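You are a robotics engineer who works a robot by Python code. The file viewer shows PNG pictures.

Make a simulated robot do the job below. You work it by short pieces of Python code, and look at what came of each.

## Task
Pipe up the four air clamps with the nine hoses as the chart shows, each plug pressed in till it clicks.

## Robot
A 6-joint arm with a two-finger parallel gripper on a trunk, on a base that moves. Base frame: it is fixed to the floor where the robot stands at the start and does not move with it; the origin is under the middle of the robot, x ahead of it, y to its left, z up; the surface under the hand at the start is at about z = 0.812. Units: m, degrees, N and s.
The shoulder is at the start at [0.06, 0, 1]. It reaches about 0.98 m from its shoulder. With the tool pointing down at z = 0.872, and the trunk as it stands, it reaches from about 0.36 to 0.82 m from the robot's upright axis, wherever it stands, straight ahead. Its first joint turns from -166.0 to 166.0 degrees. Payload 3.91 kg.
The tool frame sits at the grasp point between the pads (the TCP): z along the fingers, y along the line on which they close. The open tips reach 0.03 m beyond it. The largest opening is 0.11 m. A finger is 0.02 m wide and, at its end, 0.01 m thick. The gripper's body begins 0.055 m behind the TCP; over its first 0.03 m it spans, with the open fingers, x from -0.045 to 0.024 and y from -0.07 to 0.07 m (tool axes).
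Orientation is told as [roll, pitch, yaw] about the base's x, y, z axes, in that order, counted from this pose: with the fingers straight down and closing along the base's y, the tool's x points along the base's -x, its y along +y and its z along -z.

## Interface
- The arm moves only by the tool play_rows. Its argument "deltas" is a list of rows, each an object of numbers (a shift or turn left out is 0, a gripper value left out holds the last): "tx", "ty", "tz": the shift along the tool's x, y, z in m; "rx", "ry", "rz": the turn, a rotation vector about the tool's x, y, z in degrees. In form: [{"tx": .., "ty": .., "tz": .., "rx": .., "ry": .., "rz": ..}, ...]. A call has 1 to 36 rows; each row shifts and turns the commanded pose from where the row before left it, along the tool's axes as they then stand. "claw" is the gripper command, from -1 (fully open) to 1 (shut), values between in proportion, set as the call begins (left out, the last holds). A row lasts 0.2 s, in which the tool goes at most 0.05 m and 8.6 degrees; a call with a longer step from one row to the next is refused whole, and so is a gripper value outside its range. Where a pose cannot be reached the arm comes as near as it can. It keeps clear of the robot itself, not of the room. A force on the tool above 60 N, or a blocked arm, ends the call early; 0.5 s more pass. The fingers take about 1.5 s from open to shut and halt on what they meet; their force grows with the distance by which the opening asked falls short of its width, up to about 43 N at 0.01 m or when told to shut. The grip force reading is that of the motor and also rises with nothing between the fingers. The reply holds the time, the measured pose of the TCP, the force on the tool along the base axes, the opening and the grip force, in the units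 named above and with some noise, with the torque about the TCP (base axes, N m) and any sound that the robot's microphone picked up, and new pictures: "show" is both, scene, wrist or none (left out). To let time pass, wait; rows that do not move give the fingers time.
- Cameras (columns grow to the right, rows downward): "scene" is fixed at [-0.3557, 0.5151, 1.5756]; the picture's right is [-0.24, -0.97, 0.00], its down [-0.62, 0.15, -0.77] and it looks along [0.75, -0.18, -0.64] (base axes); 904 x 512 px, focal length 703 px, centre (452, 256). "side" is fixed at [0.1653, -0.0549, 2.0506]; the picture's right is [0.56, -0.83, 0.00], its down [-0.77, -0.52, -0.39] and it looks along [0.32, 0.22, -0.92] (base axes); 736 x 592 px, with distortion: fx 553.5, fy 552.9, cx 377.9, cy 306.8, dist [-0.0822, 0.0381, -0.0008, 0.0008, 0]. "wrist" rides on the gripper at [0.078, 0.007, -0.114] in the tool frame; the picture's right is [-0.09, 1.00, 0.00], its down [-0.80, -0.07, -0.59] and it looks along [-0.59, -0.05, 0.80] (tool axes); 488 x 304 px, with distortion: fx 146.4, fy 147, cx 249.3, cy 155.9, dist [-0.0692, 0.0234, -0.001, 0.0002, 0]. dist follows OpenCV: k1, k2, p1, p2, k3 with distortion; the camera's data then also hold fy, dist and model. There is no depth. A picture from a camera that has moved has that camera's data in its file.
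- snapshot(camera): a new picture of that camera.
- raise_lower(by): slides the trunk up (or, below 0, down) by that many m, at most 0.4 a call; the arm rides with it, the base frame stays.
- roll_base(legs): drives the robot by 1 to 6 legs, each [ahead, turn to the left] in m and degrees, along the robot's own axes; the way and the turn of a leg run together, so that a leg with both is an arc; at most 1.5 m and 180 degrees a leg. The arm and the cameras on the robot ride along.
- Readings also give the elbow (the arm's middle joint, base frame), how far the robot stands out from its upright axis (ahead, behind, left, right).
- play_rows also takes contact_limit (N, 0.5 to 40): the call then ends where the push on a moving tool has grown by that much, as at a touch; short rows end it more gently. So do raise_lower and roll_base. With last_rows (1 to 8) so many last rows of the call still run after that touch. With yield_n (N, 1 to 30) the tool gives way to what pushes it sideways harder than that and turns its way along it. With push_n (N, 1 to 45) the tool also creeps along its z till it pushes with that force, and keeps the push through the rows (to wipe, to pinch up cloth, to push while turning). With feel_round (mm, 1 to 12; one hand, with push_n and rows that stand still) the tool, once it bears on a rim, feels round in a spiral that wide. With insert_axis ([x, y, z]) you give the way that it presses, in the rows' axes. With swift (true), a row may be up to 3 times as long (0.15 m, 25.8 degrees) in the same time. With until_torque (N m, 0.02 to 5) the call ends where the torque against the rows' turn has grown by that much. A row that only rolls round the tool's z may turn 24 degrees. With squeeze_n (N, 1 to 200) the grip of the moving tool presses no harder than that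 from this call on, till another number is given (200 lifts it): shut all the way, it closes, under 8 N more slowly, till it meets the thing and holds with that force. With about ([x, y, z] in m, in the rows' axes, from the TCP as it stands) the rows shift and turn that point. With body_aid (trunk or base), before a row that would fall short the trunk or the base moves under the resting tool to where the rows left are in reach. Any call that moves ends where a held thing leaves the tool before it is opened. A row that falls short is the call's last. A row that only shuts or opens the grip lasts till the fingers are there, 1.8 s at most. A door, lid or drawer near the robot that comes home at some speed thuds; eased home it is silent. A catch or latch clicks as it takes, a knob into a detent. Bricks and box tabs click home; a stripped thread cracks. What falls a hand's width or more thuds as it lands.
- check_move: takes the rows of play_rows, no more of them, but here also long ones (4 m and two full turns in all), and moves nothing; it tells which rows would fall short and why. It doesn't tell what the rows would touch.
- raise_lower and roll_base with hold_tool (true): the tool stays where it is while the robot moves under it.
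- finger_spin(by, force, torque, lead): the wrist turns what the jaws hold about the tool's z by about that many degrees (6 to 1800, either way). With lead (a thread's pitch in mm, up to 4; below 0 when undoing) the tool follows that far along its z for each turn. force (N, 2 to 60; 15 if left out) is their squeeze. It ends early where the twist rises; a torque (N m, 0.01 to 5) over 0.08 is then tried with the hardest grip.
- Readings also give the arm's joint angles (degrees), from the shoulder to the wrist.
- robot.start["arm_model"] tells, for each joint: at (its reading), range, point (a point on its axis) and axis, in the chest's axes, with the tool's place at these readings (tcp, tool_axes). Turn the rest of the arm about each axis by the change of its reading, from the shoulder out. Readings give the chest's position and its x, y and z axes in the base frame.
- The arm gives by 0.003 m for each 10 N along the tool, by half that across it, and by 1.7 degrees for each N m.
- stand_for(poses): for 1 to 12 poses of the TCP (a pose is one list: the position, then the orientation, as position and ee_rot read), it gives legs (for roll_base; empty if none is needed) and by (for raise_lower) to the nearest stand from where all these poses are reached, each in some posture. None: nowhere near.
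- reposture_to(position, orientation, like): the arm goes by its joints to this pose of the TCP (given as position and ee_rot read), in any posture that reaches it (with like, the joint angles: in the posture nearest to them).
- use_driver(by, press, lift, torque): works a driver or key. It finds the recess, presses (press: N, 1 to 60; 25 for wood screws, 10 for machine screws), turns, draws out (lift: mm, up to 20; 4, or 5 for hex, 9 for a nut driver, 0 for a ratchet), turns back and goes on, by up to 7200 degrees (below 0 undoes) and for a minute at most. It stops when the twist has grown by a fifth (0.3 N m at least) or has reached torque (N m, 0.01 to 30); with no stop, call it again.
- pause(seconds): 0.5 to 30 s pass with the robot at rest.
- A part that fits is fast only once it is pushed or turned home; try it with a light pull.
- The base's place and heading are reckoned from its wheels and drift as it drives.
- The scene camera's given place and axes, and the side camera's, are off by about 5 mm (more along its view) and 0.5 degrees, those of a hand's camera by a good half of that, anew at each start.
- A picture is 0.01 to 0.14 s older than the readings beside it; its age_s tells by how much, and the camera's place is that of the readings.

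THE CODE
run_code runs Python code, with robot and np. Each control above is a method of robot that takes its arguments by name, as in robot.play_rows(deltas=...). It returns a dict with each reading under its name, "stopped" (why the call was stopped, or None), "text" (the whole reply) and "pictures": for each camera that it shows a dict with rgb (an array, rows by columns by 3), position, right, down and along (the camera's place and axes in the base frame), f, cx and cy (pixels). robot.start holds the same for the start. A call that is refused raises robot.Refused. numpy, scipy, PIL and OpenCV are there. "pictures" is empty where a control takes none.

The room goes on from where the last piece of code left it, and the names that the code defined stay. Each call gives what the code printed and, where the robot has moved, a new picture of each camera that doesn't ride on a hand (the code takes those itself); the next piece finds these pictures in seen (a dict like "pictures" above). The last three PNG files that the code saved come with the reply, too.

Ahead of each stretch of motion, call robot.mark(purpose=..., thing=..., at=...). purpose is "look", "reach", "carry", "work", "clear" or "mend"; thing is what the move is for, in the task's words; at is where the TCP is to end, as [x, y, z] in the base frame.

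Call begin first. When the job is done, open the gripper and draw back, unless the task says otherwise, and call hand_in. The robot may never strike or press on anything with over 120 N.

Request:
begin()

```text
The code runs in /workdir/runs/start0.
clock: 0.0
position: [0.4298, -0.0289, 1.0799]
ee_rot: [-0.1, 0.0, 0.0]
contact_force: [0.1, -0.1, 0.4]
torque: [-0.02, -0.02, -0.03]
grip_width: 0.11
grasp_force: 0.1
joint angles: [4.6, -3.1, 0.0, 117.1, 0.0, 65.9, -4.6]
elbow: [0.0764, 0.0005, 1.4005]
trunk travel left (down, up): [-0.425, 0.185]
robot x, y, heading: [-0.0024, -0.0011, 0.0]
stands out: [0.473, 0.26, 0.263, 0.263]
chest position: [-0.0008, 0.0003, 1.0003]
chest axes: [[1.0, 0.0, -0.0001], [0.0, 1.0, 0.0], [0.0001, 0.0, 1.0]]
at 0 s; pictures: scene, side
```

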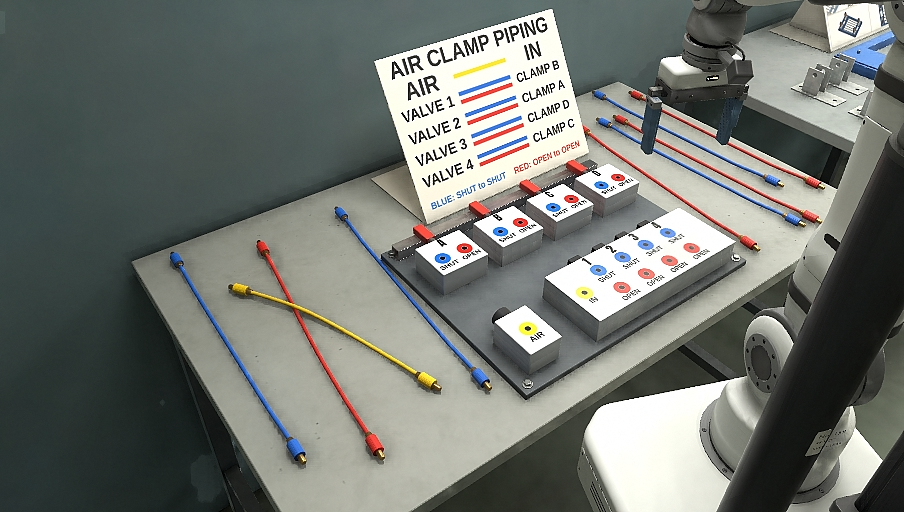

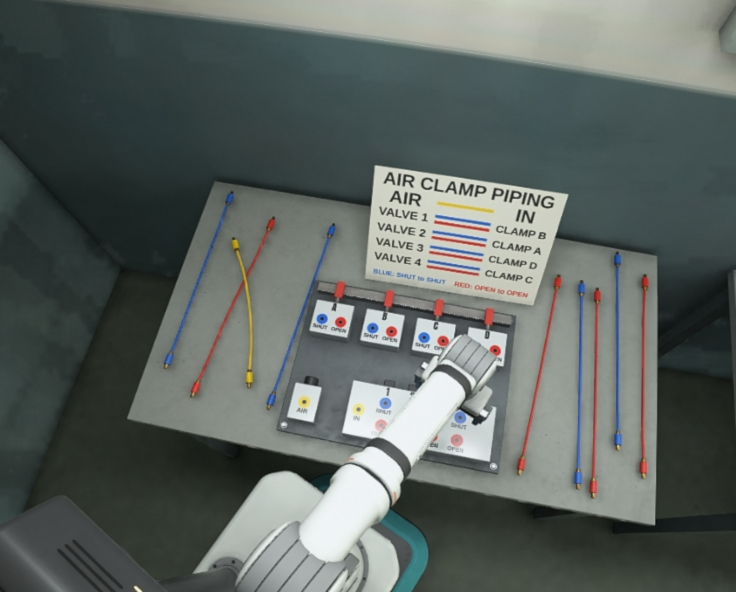

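```python
import json
s=robot.start
for k,v in s.items():
    if k!='pictures': print(k, v if k!='text' else '')
for k,v in s['pictures'].items():
    print(k,{a:(b if a!='rgb' else b.shape) for a,b in v.items()})
from PIL import Image
w=robot.snapshot(camera='wrist')
print(w.keys()); 
for k,v in w['pictures'].items():
    print(k,{a:(b if a!='rgb' else b.shape) for a,b in v.items()})
Image.fromarray(w['pictures']['wrist']['rgb']).resize((1464,912),Image.LANCZOS).save('w.png')
Image.fromarray(s['pictures']['scene']['rgb']).resize((1808,1024),Image.LANCZOS).save('sc.png')
Image.fromarray(s['pictures']['side']['rgb']).resize((1472*1,1184),Image.LANCZOS).save('si.png')
```

```text
stopped None
text 
clock 0.0
position [0.4298, -0.0289, 1.0799]
ee_rot [-0.1, 0.0, 0.0]
contact_force [0.1, -0.1, 0.4]
torque [-0.02, -0.02, -0.03]
grip_width 0.11
grasp_force 0.1
joint angles [4.6, -3.1, 0.0, 117.1, 0.0, 65.9, -4.6]
elbow [0.0764, 0.0005, 1.4005]
trunk travel left (down, up) [-0.425, 0.185]
robot x, y, heading [-0.0024, -0.0011, 0.0]
stands out [0.473, 0.26, 0.263, 0.263]
chest position [-0.0008, 0.0003, 1.0003]
chest axes [[1.0, 0.0, -0.0001], [0.0, 1.0, 0.0], [0.0001, 0.0, 1.0]]
arm_model {'at': [4.56, -3.07, 0.0, 117.13, 0.0, 65.94, -4.56], 'range': [[-164.0, 164.0], [-84.0, 118.0], [0.0, 0.0], [2.0, 147.0], [-164.0, 164.0], [-115.0, 115.0], [-172.0, 172.0]], 'point': [[0.06, 0.0, -0.1598], [0.0599, 0.0, 0.0002], [0.0535, 0.0005, 0.12], [0.0762, -0.0013, 0.4016], [0.1993, -0.0111, 0.3879], [0.4283, -0.0294, 0.2853], [0.4283, -0.0294, 0.2153]], 'axis': [[0.0001, 0.0, -1.0], [0.0795, 0.9968, 0.0], [0.0, 0.0, 0.0], [0.0795, 0.9968, 0.0], [0.9103, -0.0726, -0.4076], [0.0795, 0.9968, 0.0], [0.0001, 0.0, -1.0]], 'slides': [False, False, False, False, False, False, False], 'tcp': [0.4284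, -0.0294, 0.0803], 'tool_axes': [[-1.0, 0.0, -0.0001], [0.0, 1.0, 0.0], [0.0001, 0.0, -1.0]]}
scene {'position': array([-0.3557,  0.5151,  1.5756]), 'right': array([-0.2377, -0.9713,  0.    ]), 'down': array([-0.6226,  0.1524, -0.7676]), 'along': array([ 0.7456, -0.1825, -0.641 ]), 'f': 703.4, 'cx': 452.0, 'cy': 256.0, 'age_s': 0.1, 'rgb': (512, 904, 3)}
wrist {'position': array([ 0.3489, -0.0233,  1.1932]), 'right': array([8.800e-02, 9.961e-01, 9.000e-04]), 'down': array([ 0.8013, -0.0714,  0.5941]), 'along': array([ 0.5918, -0.0515, -0.8044]), 'f': 146.4, 'cx': 249.3, 'cy': 155.9, 'fy': 147.0, 'dist': array([-0.0692,  0.0234, -0.001 ,  0.0002,  0.    ]), 'model': 'radial', 'age_s': 0.119, 'rgb': (304, 488, 3)}
side {'position': array([ 0.1653, -0.0549,  2.0506]), 'right': array([ 0.5585, -0.8295,  0.    ]), 'down': array([-0.7652, -0.5152, -0.3861]), 'along': array([ 0.3202,  0.2156, -0.9225]), 'f': 553.5, 'cx': 377.9, 'cy': 306.8, 'fy': 552.9, 'dist': array([-0.0822,  0.0381, -0.0008,  0.0008,  0.    ]), 'model': 'radial', 'age_s': 0.118, 'rgb': (592, 736, 3)}
dict_keys(['stopped', 'text', 'taken', 'pictures'])
wrist {'position': array([ 0.3489, -0.0233,  1.1932]), 'right': array([8.800e-02, 9.961e-01, 9.000e-04]), 'down': array([ 0.8013, -0.0714,  0.5941]), 'along': array([ 0.5918, -0.0515, -0.8044]), 'f': 146.4, 'cx': 249.3, 'cy': 155.9, 'fy': 147.0, 'dist': array([-0.0692,  0.0234, -0.001 ,  0.0002,  0.    ]), 'model': 'radial', 'age_s': 0.119, 'rgb': (304, 488, 3)}
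at 0 s; pictures: w.png, sc.png, si.png
```

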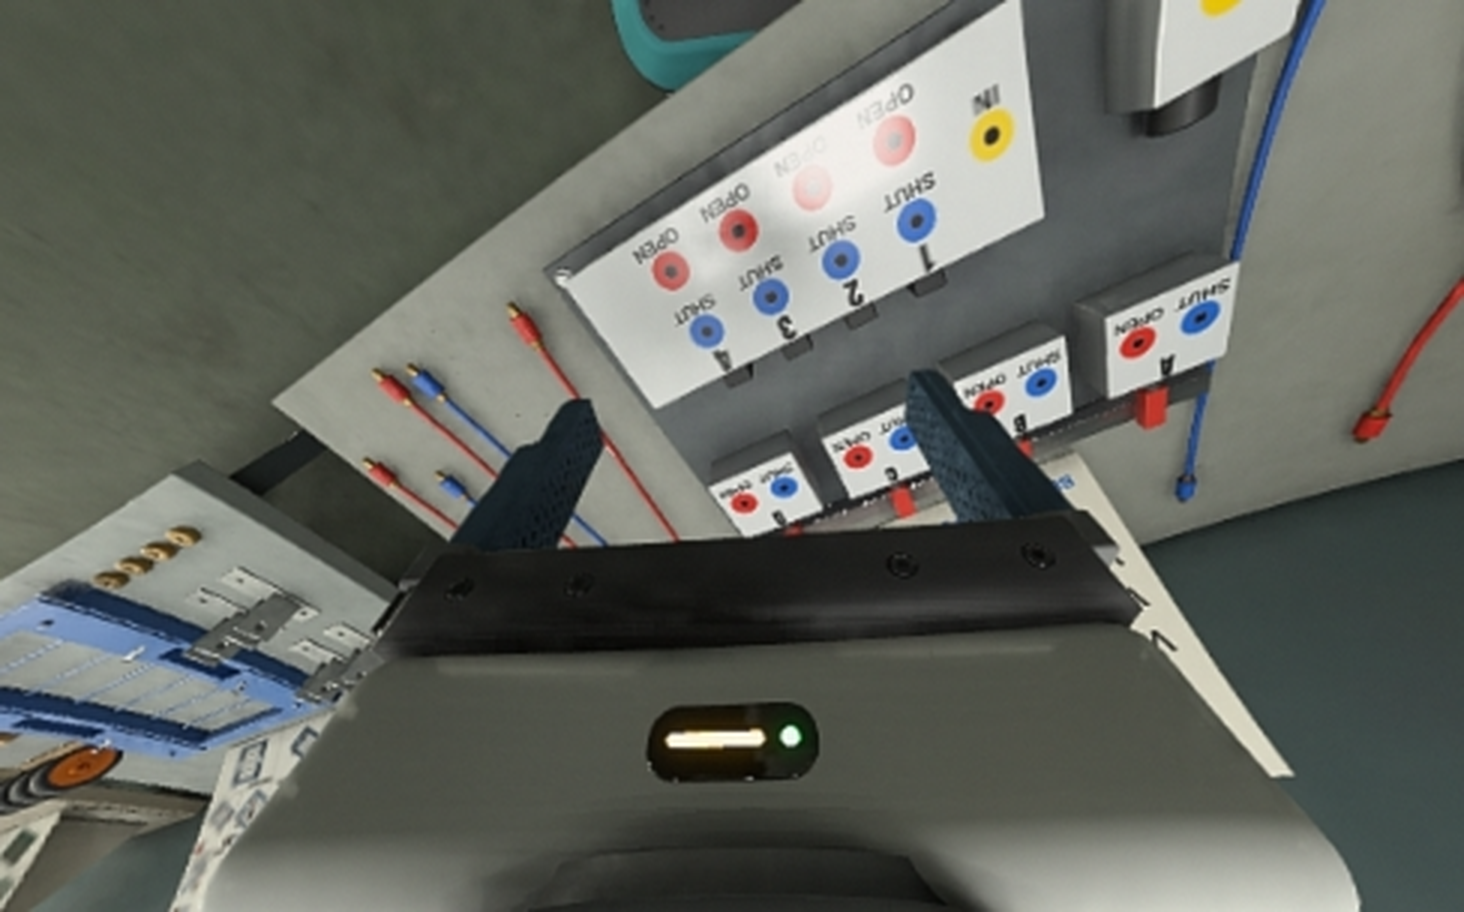

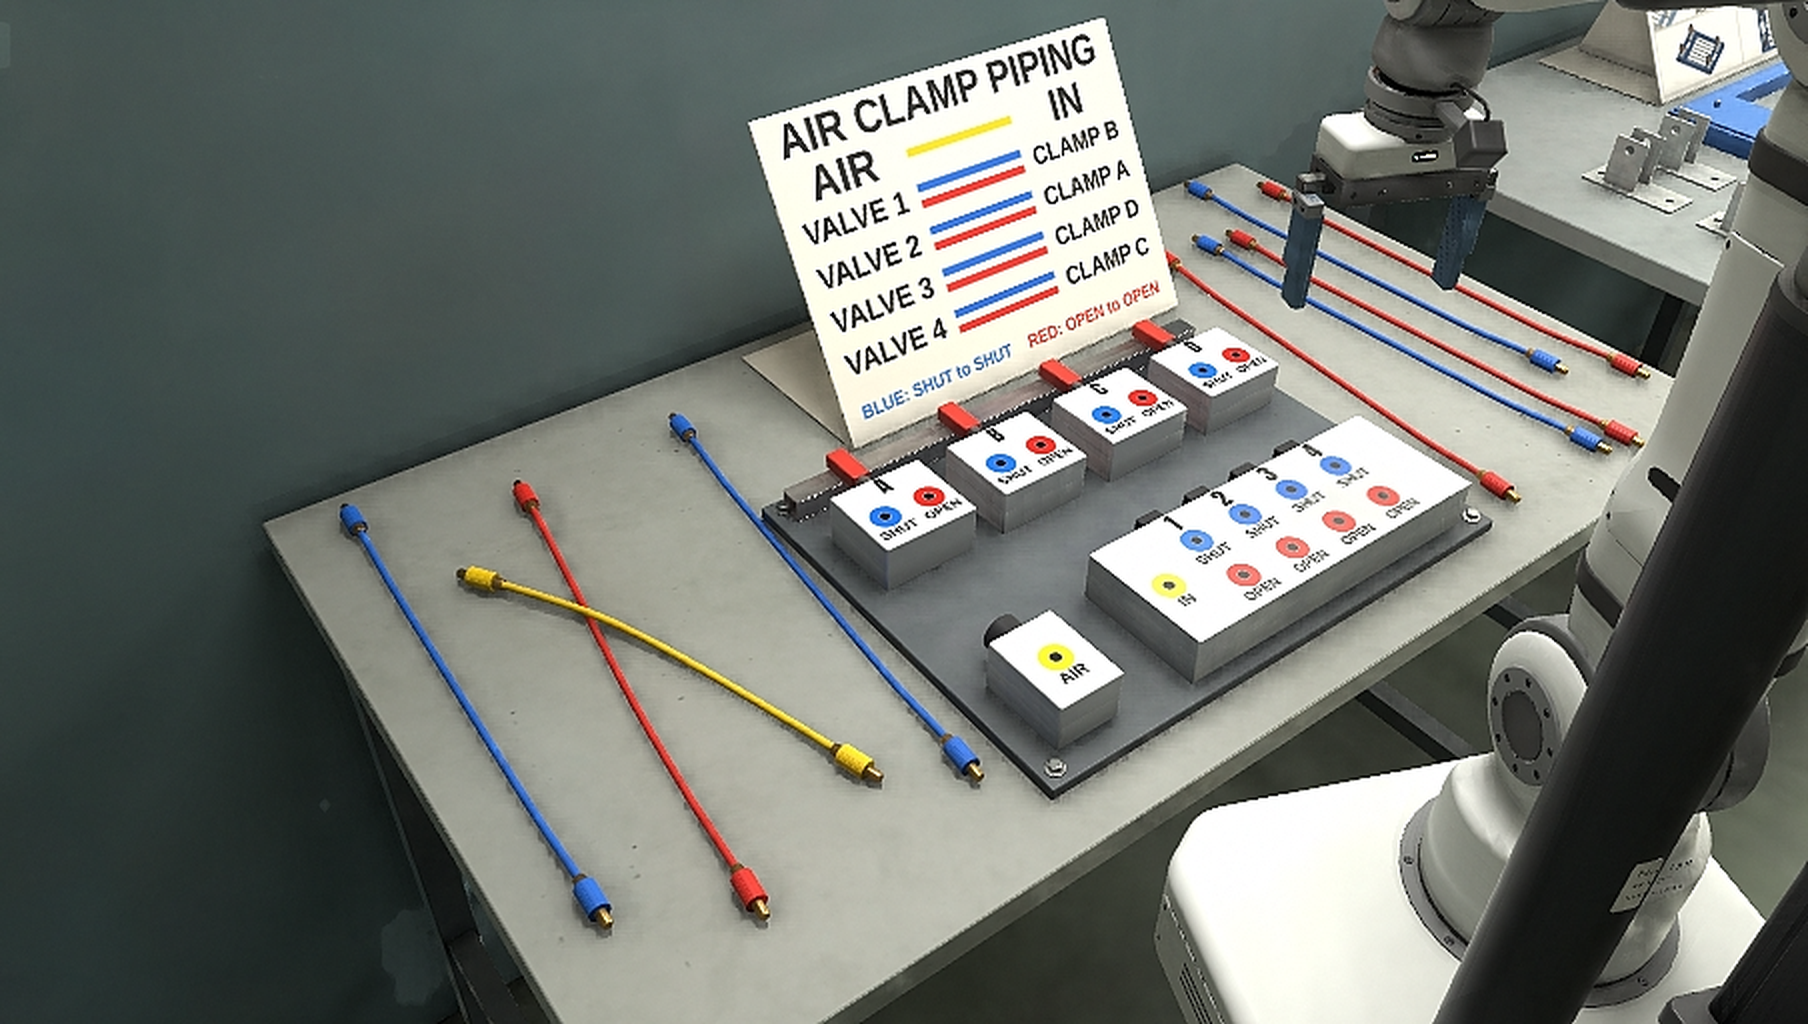

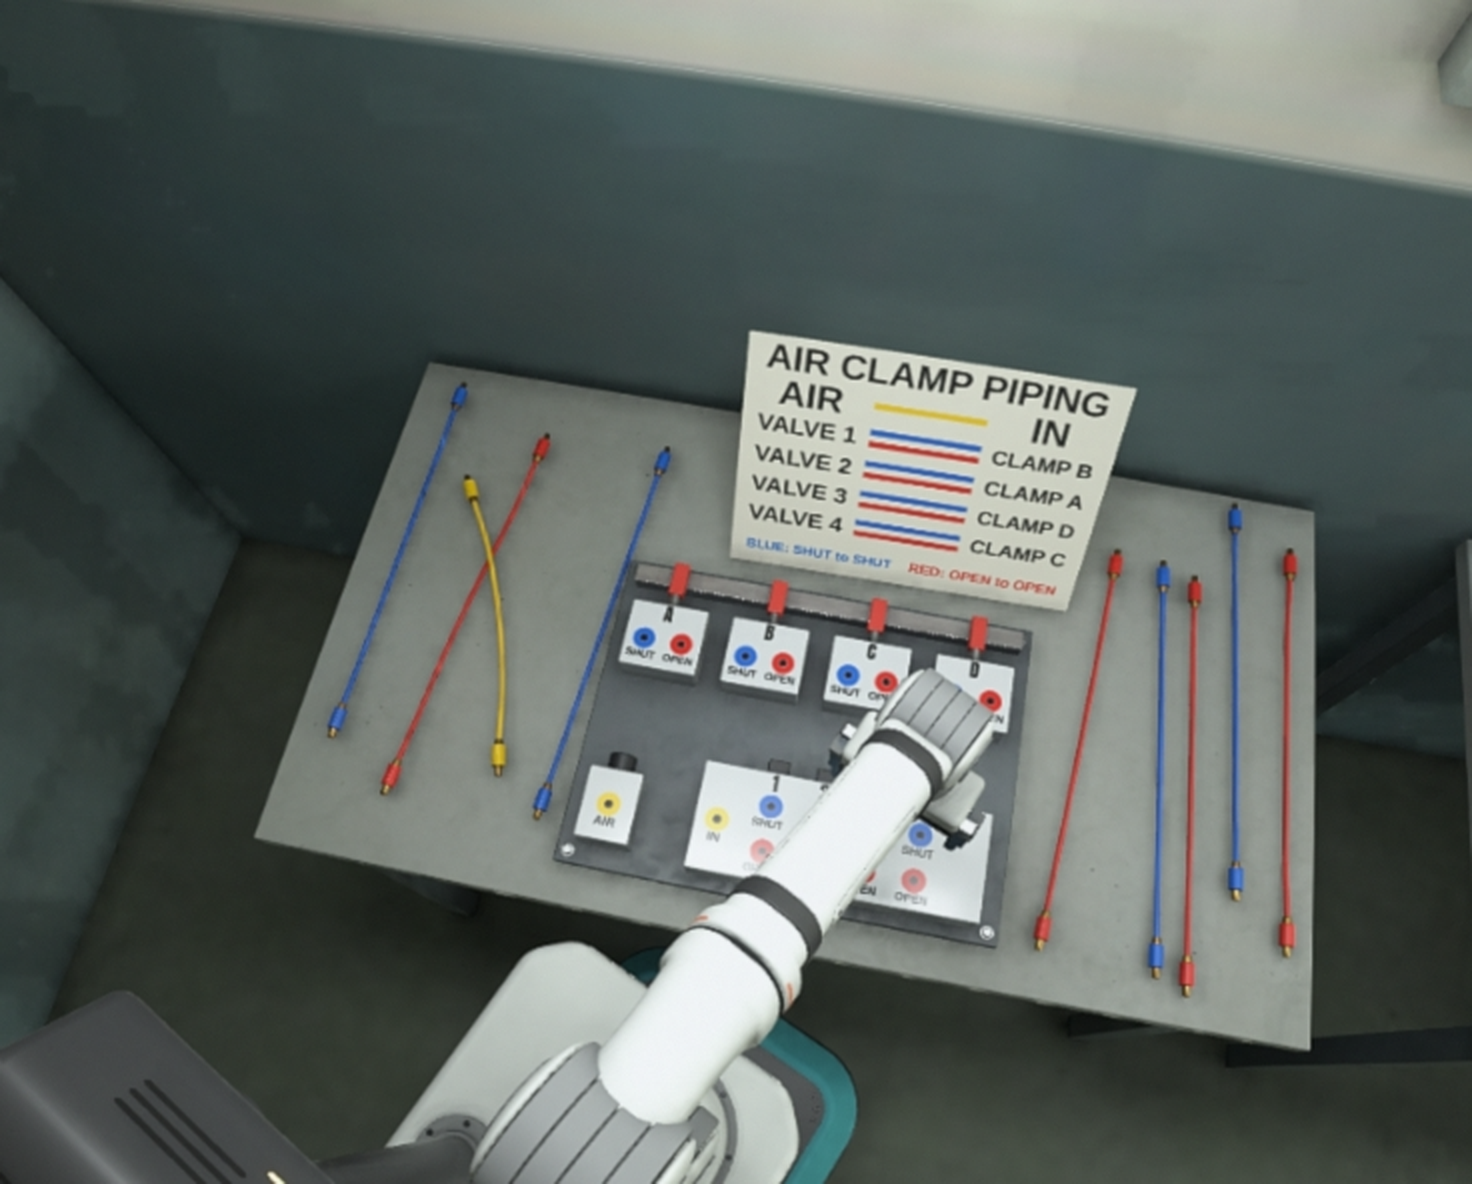

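```python
import cv2, numpy as np
from scipy.spatial.transform import Rotation as Rot
from scipy.optimize import least_squares
np.set_printoptions(precision=4,suppress=True,linewidth=160)
def avgsnap(cam,n=6):
    ps=[robot.snapshot(camera=cam)['pictures'][cam] for i in range(n)]
    p=dict(ps[-1]); p['rgb']=np.mean([q['rgb'].astype(float) for q in ps],0).round().astype(np.uint8)
    for k in('position','right','down','along'): p[k]=np.mean([q[k] for q in ps],0)
    return p
P0={c:avgsnap(c) for c in('scene','side','wrist')}
def crop(p,x0,y0,x1,y1,z,name,grid=20):
    im=p['rgb'] if isinstance(p,dict) else p
    c=cv2.resize(np.ascontiguousarray(im[y0:y1,x0:x1]),None,fx=z,fy=z,interpolation=cv2.INTER_CUBIC)
    if grid:
        for x in range((x0//grid+1)*grid,x1,grid):
            X=int((x-x0+.5)*z); cv2.line(c,(X,0),(X,8),(0,255,0),1); cv2.putText(c,str(x),(X-12,20),0,.4,(0,255,0),1)
        for y in range((y0//grid+1)*grid,y1,grid):
            Y=int((y-y0+.5)*z); cv2.line(c,(0,Y),(8,Y),(0,255,0),1); cv2.putText(c,str(y),(10,Y+4),0,.4,(0,255,0),1)
    if name: Image.fromarray(c).save(name)
    return c
crop(P0['scene'],380,150,760,410,4,'a.png')
crop(P0['scene'],260,350,520,480,6,'b.png')
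crop(P0['wrist'],100,0,488,190,4,'c.png')
```

```text
at 0 s; pictures: a.png, b.png, c.png
```

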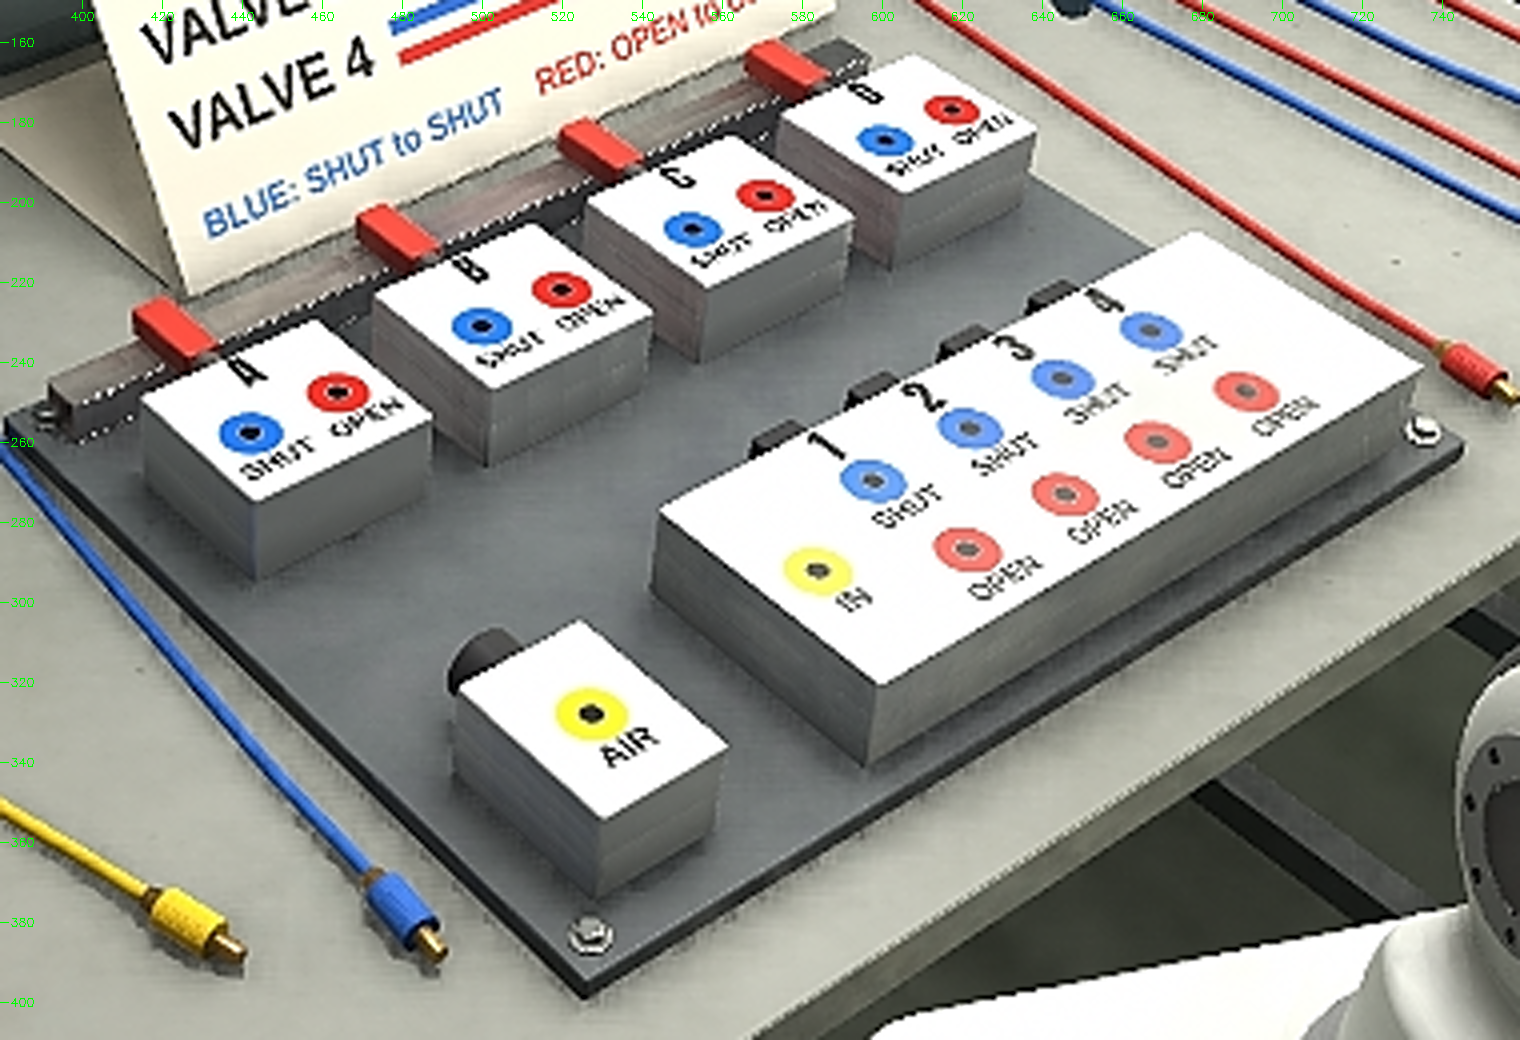

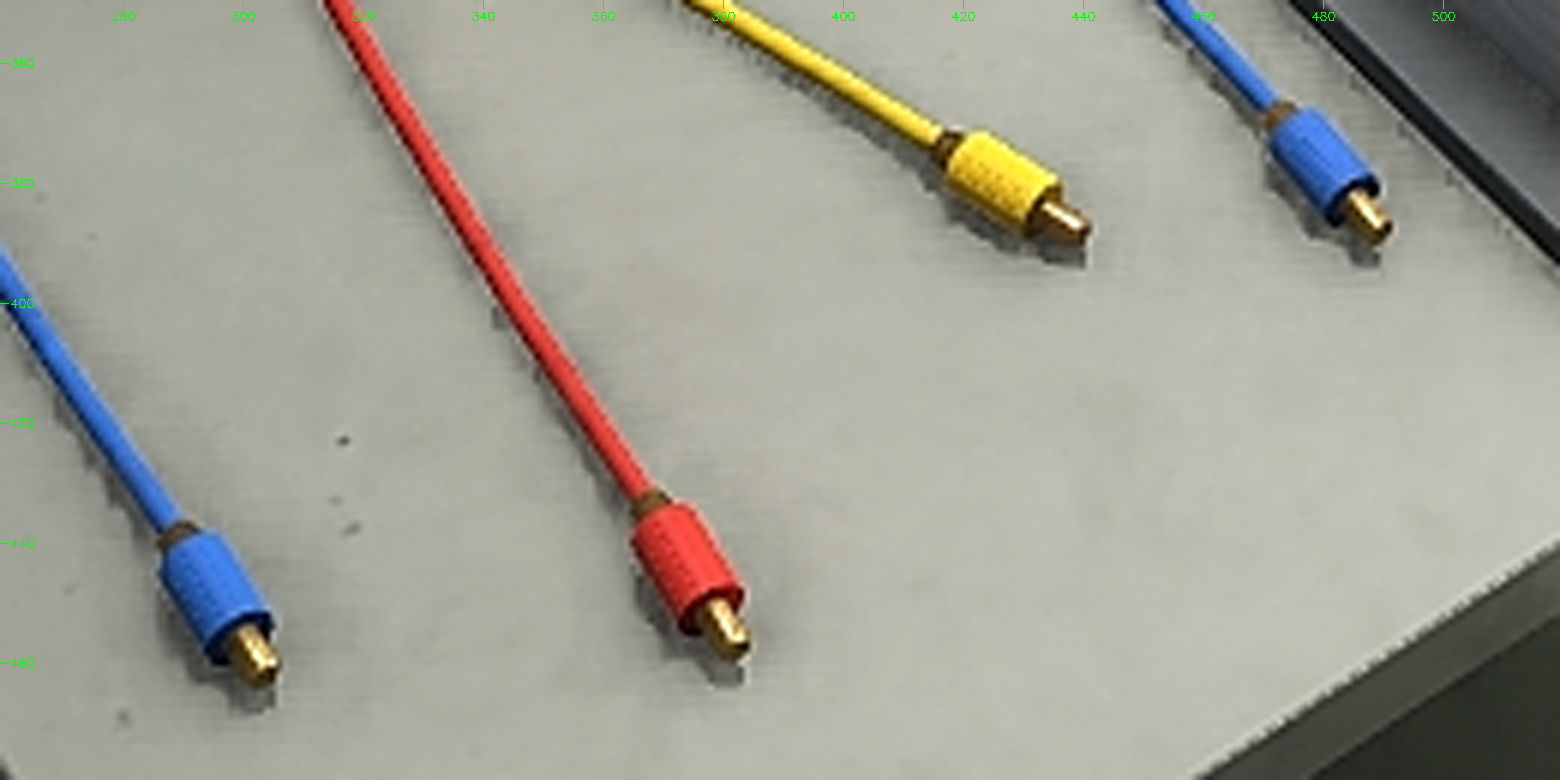

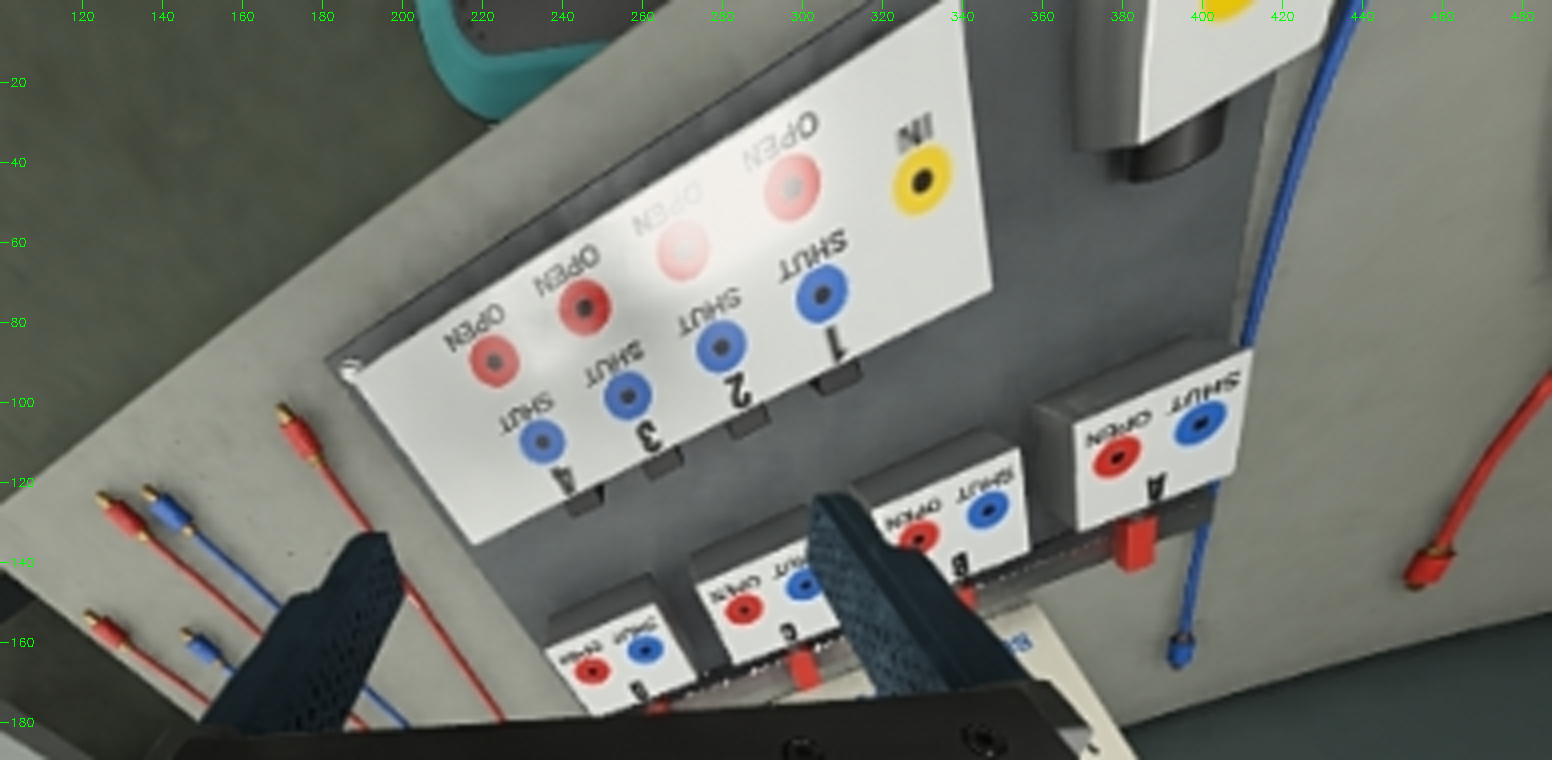

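```python
def camK(p):
    return np.array([[p['f'],0,p['cx']],[0,p.get('fy',p['f']),p['cy']],[0,0,1.]]), np.array(p.get('dist',np.zeros(5)),float)
def camR(p):
    M=np.array([p['right'],p['down'],p['along']],float); U,_,Vt=np.linalg.svd(M); return U@Vt
def proj(p,X):
    X=np.atleast_2d(np.array(X,float)); K,d=camK(p)
    c=(X-p['position'])@camR(p).T
    x=c[:,0]/c[:,2]; y=c[:,1]/c[:,2]; r2=x*x+y*y
    k=1+d[0]*r2+d[1]*r2*r2+d[4]*r2**3
    xd=x*k+2*d[2]*x*y+d[3]*(r2+2*x*x); yd=y*k+d[2]*(r2+2*y*y)+2*d[3]*x*y
    # pixel-index convention: the centre of pixel i is i (centre given in edge convention)
    return np.stack([K[0,0]*xd+K[0,2]-.5,K[1,1]*yd+K[1,2]-.5],1)
def ray(p,uv):
    K,d=camK(p)
    u=cv2.undistortPointsIter(np.array(uv,float).reshape(-1,1,2)+.5,K,d,None,None,(3,100,1e-9)).reshape(-1,2)
    v=np.c_[u,np.ones(len(u))]@camR(p)
    return v/np.linalg.norm(v,axis=1,keepdims=True)
def onz(p,uv,z):
    v=ray(p,uv); t=(z-p['position'][2])/v[:,2]; r=p['position']+v*t[:,None]
    return r[0] if len(r)==1 else r
def tri(obs):
    A=np.zeros((3,3));b=np.zeros(3)
    for p,uv in obs:
        v=ray(p,uv)[0];M=np.eye(3)-np.outer(v,v);A+=M;b+=M@p['position']
    X=np.linalg.solve(A,b)
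    return X,[np.round(proj(p,X)[0]-uv,1) for p,uv in obs]
def ringc(p,uv,R=13):
    # centre of a coloured ring (filled) around uv
    im=p['rgb']; u,v=int(round(uv[0])),int(round(uv[1])); Z=6
    x0,y0=max(u-R,0),max(v-R,0)
    c=im[y0:v+R+1,x0:u+R+1].astype(np.float32)
    c=cv2.resize(c,None,fx=Z,fy=Z,interpolation=cv2.INTER_CUBIC)
    ch=c.max(2)-c.min(2)
    yy,xx=np.mgrid[:c.shape[0],:c.shape[1]]; X=(xx+.5)/Z-.5+x0; Y=(yy+.5)/Z-.5+y0
    d=np.hypot(X-uv[0],Y-uv[1])
    hi=np.percentile(ch[d<R*.45],85); lo=np.percentile(ch,20)
    m=(ch>(hi+lo)/2).astype(np.uint8)
    cs,_=cv2.findContours(m,cv2.RETR_EXTERNAL,cv2.CHAIN_APPROX_NONE)
    pt=((uv[0]-x0+.5)*Z,(uv[1]-y0+.5)*Z)
    cs=[k for k in cs if len(k)>20]
    k=max(cs,key=lambda k:cv2.pointPolygonTest(k,pt,True))
    e=cv2.fitEllipse(k)
    return np.array([(e[0][0]+.5)/Z-.5+x0,(e[0][1]+.5)/Z-.5+y0]),np.array(e[1])/Z
sc={'As':(251,432),'Ao':(338,392),'Bs':(482,326),'Bo':(562,290),'Cs':(692,229),'Co':(765,195),'Ds':(885,140),'Do':(951,110),
 '1s':(873,481),'2s':(970,428),'3s':(1062,378),'4s':(1151,330),'1o':(968,549),'2o':(1065,493),'3o':(1157,441),'4o':(1246,391),'IN':(818,570),'AIR':(592,713)}
sc={k:(380+v[0]/4-.5,150+v[1]/4-.5) for k,v in sc.items()}
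wr={'As':(1200,423),'Ao':(1117,457),'Bs':(988,510),'Co':(744,609),'Ds':(646,650),'Do':(592,671),'1s':(822,294),'2s':(721,346),'3s':(628,396),'4s':(542,441),'1o':(793,187),'2o':(683,250),'3o':(585,307),'4o':(494,361),'IN':(922,180)}
wr={k:(100+v[0]/4-.5,v[1]/4-.5) for k,v in wr.items()}
si={'As':(644,637),'Ao':(681,644),'Bs':(745,656),'Bo':(783,663),'Cs':(848,675),'Do':(990,700),'1s':(771,806),'4s':(920,834),'4o':(913,880),'IN':(717,818),'AIR':(608,803)}
si={k:(v[0]/2-.5,v[1]/2-.5) for k,v in si.items()}
OBS={}
for c,d,R in(('scene',sc,13),('wrist',wr,11),('side',si,9)):
    OBS[c]={}
    for k,v in d.items():
        e,ax=ringc(P0[c],v,R); OBS[c][k]=e
        print(c,k,np.round(e-v,2),np.round(ax,1))
for k in sc:
    o=[(P0[c],OBS[c][k]) for c in OBS if k in OBS[c]]
    print(k,*tri(o)) if len(o)>1 else None
```

```text
scene As [-0.03  0.42] [10.1 15.7]
scene Ao [0.08 0.28] [ 9.5 15.5]
scene Bs [0.05 0.21] [ 9.  14.9]
scene Bo [-0.03  0.05] [ 8.7 14.7]
scene Cs [0.25 0.24] [ 8.3 14.3]
scene Co [0.16 0.3 ] [ 7.7 14.4]
scene Ds [0.13 0.21] [ 7.4 14. ]
scene Do [0.29 0.11] [ 6.9 13.8]
scene 1s [0.16 0.08] [10.2 16.4]
scene 2s [0.06 0.26] [ 9.6 16.3]
scene 3s [0.21 0.38] [ 9.3 15.8]
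scene 4s [0.04 0.41] [ 8.8 15.7]
scene 1o [-0.07  0.3 ] [10.6 17.2]
scene 2o [0.02 0.52] [10.1 16.8]
scene 3o [0.3  0.41] [ 9.8 16.7]
scene 4o [0.1  0.29] [ 9.3 16.5]
scene IN [0.02 0.39] [11.5 17.2]
scene AIR [-0.05  0.46] [12.8 18. ]
wrist As [0.09 0.09] [ 8.2 14.7]
wrist Ao [0.07 0.03] [ 8.2 13.3]
wrist Bs [0.02 0.06] [ 8.  11.5]
wrist Co [0.11 0.13] [7.7 9.6]
wrist Ds [-0.12 -0.13] [7.2 9. ]
wrist Do [0.09 0.04] [6.9 9. ]
wrist 1s [0.12 0.08] [11.7 14.7]
wrist 2s [0.15 0.32] [11.7 13.1]
wrist 3s [0.07 0.04] [11.4 11.9]
wrist 4s [0.15 0.24] [10.7 11.3]
wrist 1o [0.64 0.1 ] [12.6 17.2]
wrist 2o [-0.38  1.71] [12.9 13.1]
wrist 3o [0.18 0.04] [12.4 13.2]
wrist 4o [-0.01  0.11] [11.7 12.9]
wrist IN [0.18 0.05] [13.  18.3]
side As [0.11 0.4 ] [10.3 11.1]
side Ao [0.13 0.28] [10.1 10.8]
side Bs [0.27 0.18] [10.5 11.2]
side Bo [0.05 0.22] [10.4 10.8]
side Cs [0.12 0.19] [10.6 11.4]
side Do [0.54 0.23] [ 8.9 11.6]
side 1s [0.02 0.23] [11.5 11.9]
side 4s [0.31 0.51] [11.7 12.1]
side 4o [0.32 0.39] [11.5 12. ]
side IN [-0.01  0.47] [11.3 11.5]
side AIR [0.33 0.53] [11.1 11.6]
As [0.4823 0.322  0.8545] [array([ 2. , -0.9]), array([-2.5,  0. ]), array([-2.5, -1.4])]
Ao [0.5    0.2816 0.8534] [array([ 1.8, -0.9]), array([-2.2, -0.1]), array([-2.4, -1.4])]
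Bs [0.5309 0.2117 0.8511] [array([ 1.5, -0.8]), array([-1.8, -0.3]), array([-2.2, -1.5])]
Bo [0.5521 0.1687 0.8434] [array([1.7, 0.9]), array([-0.5, -1.3])]
Cs [0.5823 0.098  0.8421] [array([1.6, 0.8]), array([-0.4, -1.3])]
Co [0.5999 0.0614 0.8454] [array([-0.5, -0.7]), array([-0.3, -0.5])]
Ds [ 0.6345 -0.0116  0.8407] [array([-0.5, -0.7]), array([-0.3, -0.4])]
Do [ 0.6498 -0.0547  0.8408] [array([ 0.9, -0.6]), array([-0.4, -1.1]), array([-0.3, -1.8])]
1s [0.4008 0.0893 0.8476] [array([2. , 0.2]), array([-1.5,  1.1]), array([-2.2, -1.2])]
2s [0.4225 0.0405 0.8468] [array([0.6, 0.4]), array([0.4, 0.4])]
3s [ 0.4457 -0.0122  0.844 ] [array([0.9, 0.4]), array([0.5, 0.4])]
4s [ 0.4693 -0.0671  0.8398] [array([2. , 0.9]), array([0.1, 0.4]), array([-0.6, -1.3])]
1o [0.3517 0.0738 0.8506] [array([0.9, 0.5]), array([0.5, 0.6])]
2o [0.3775 0.0195 0.8452] [array([1.1, 0.5]), array([0.7, 0.6])]
3o [ 0.3971 -0.0312  0.8457] [array([1.6, 0.5]), array([1. , 0.7])]
4o [ 0.4213 -0.0868  0.8409] [array([2.9, 1. ]), array([0.8, 0.9]), array([-0.7, -1. ])]
IN [0.3548 0.1308 0.8503] [array([ 2.5, -0. ]), array([-1.9,  1.8]), array([-2.6, -1.1])]
AIR [0.3056 0.2372 0.8455] [array([2.4, 1.2]), array([-0.5, -1.7])]
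at 0 s; pictures: none, as the robot has not moved
```

```python
print(robot.snapshot(camera='wrist')['text'], robot.snapshot(camera='wrist')['taken'])
crop(P0['side'],120,170,370,430,5,'a.png')
crop(P0['side'],490,230,680,540,4,'b.png')
crop(P0['scene'],560,70,840,270,5,'c.png')
```

```text
taken
at 0 s; pictures: a.png, b.png, c.png
```

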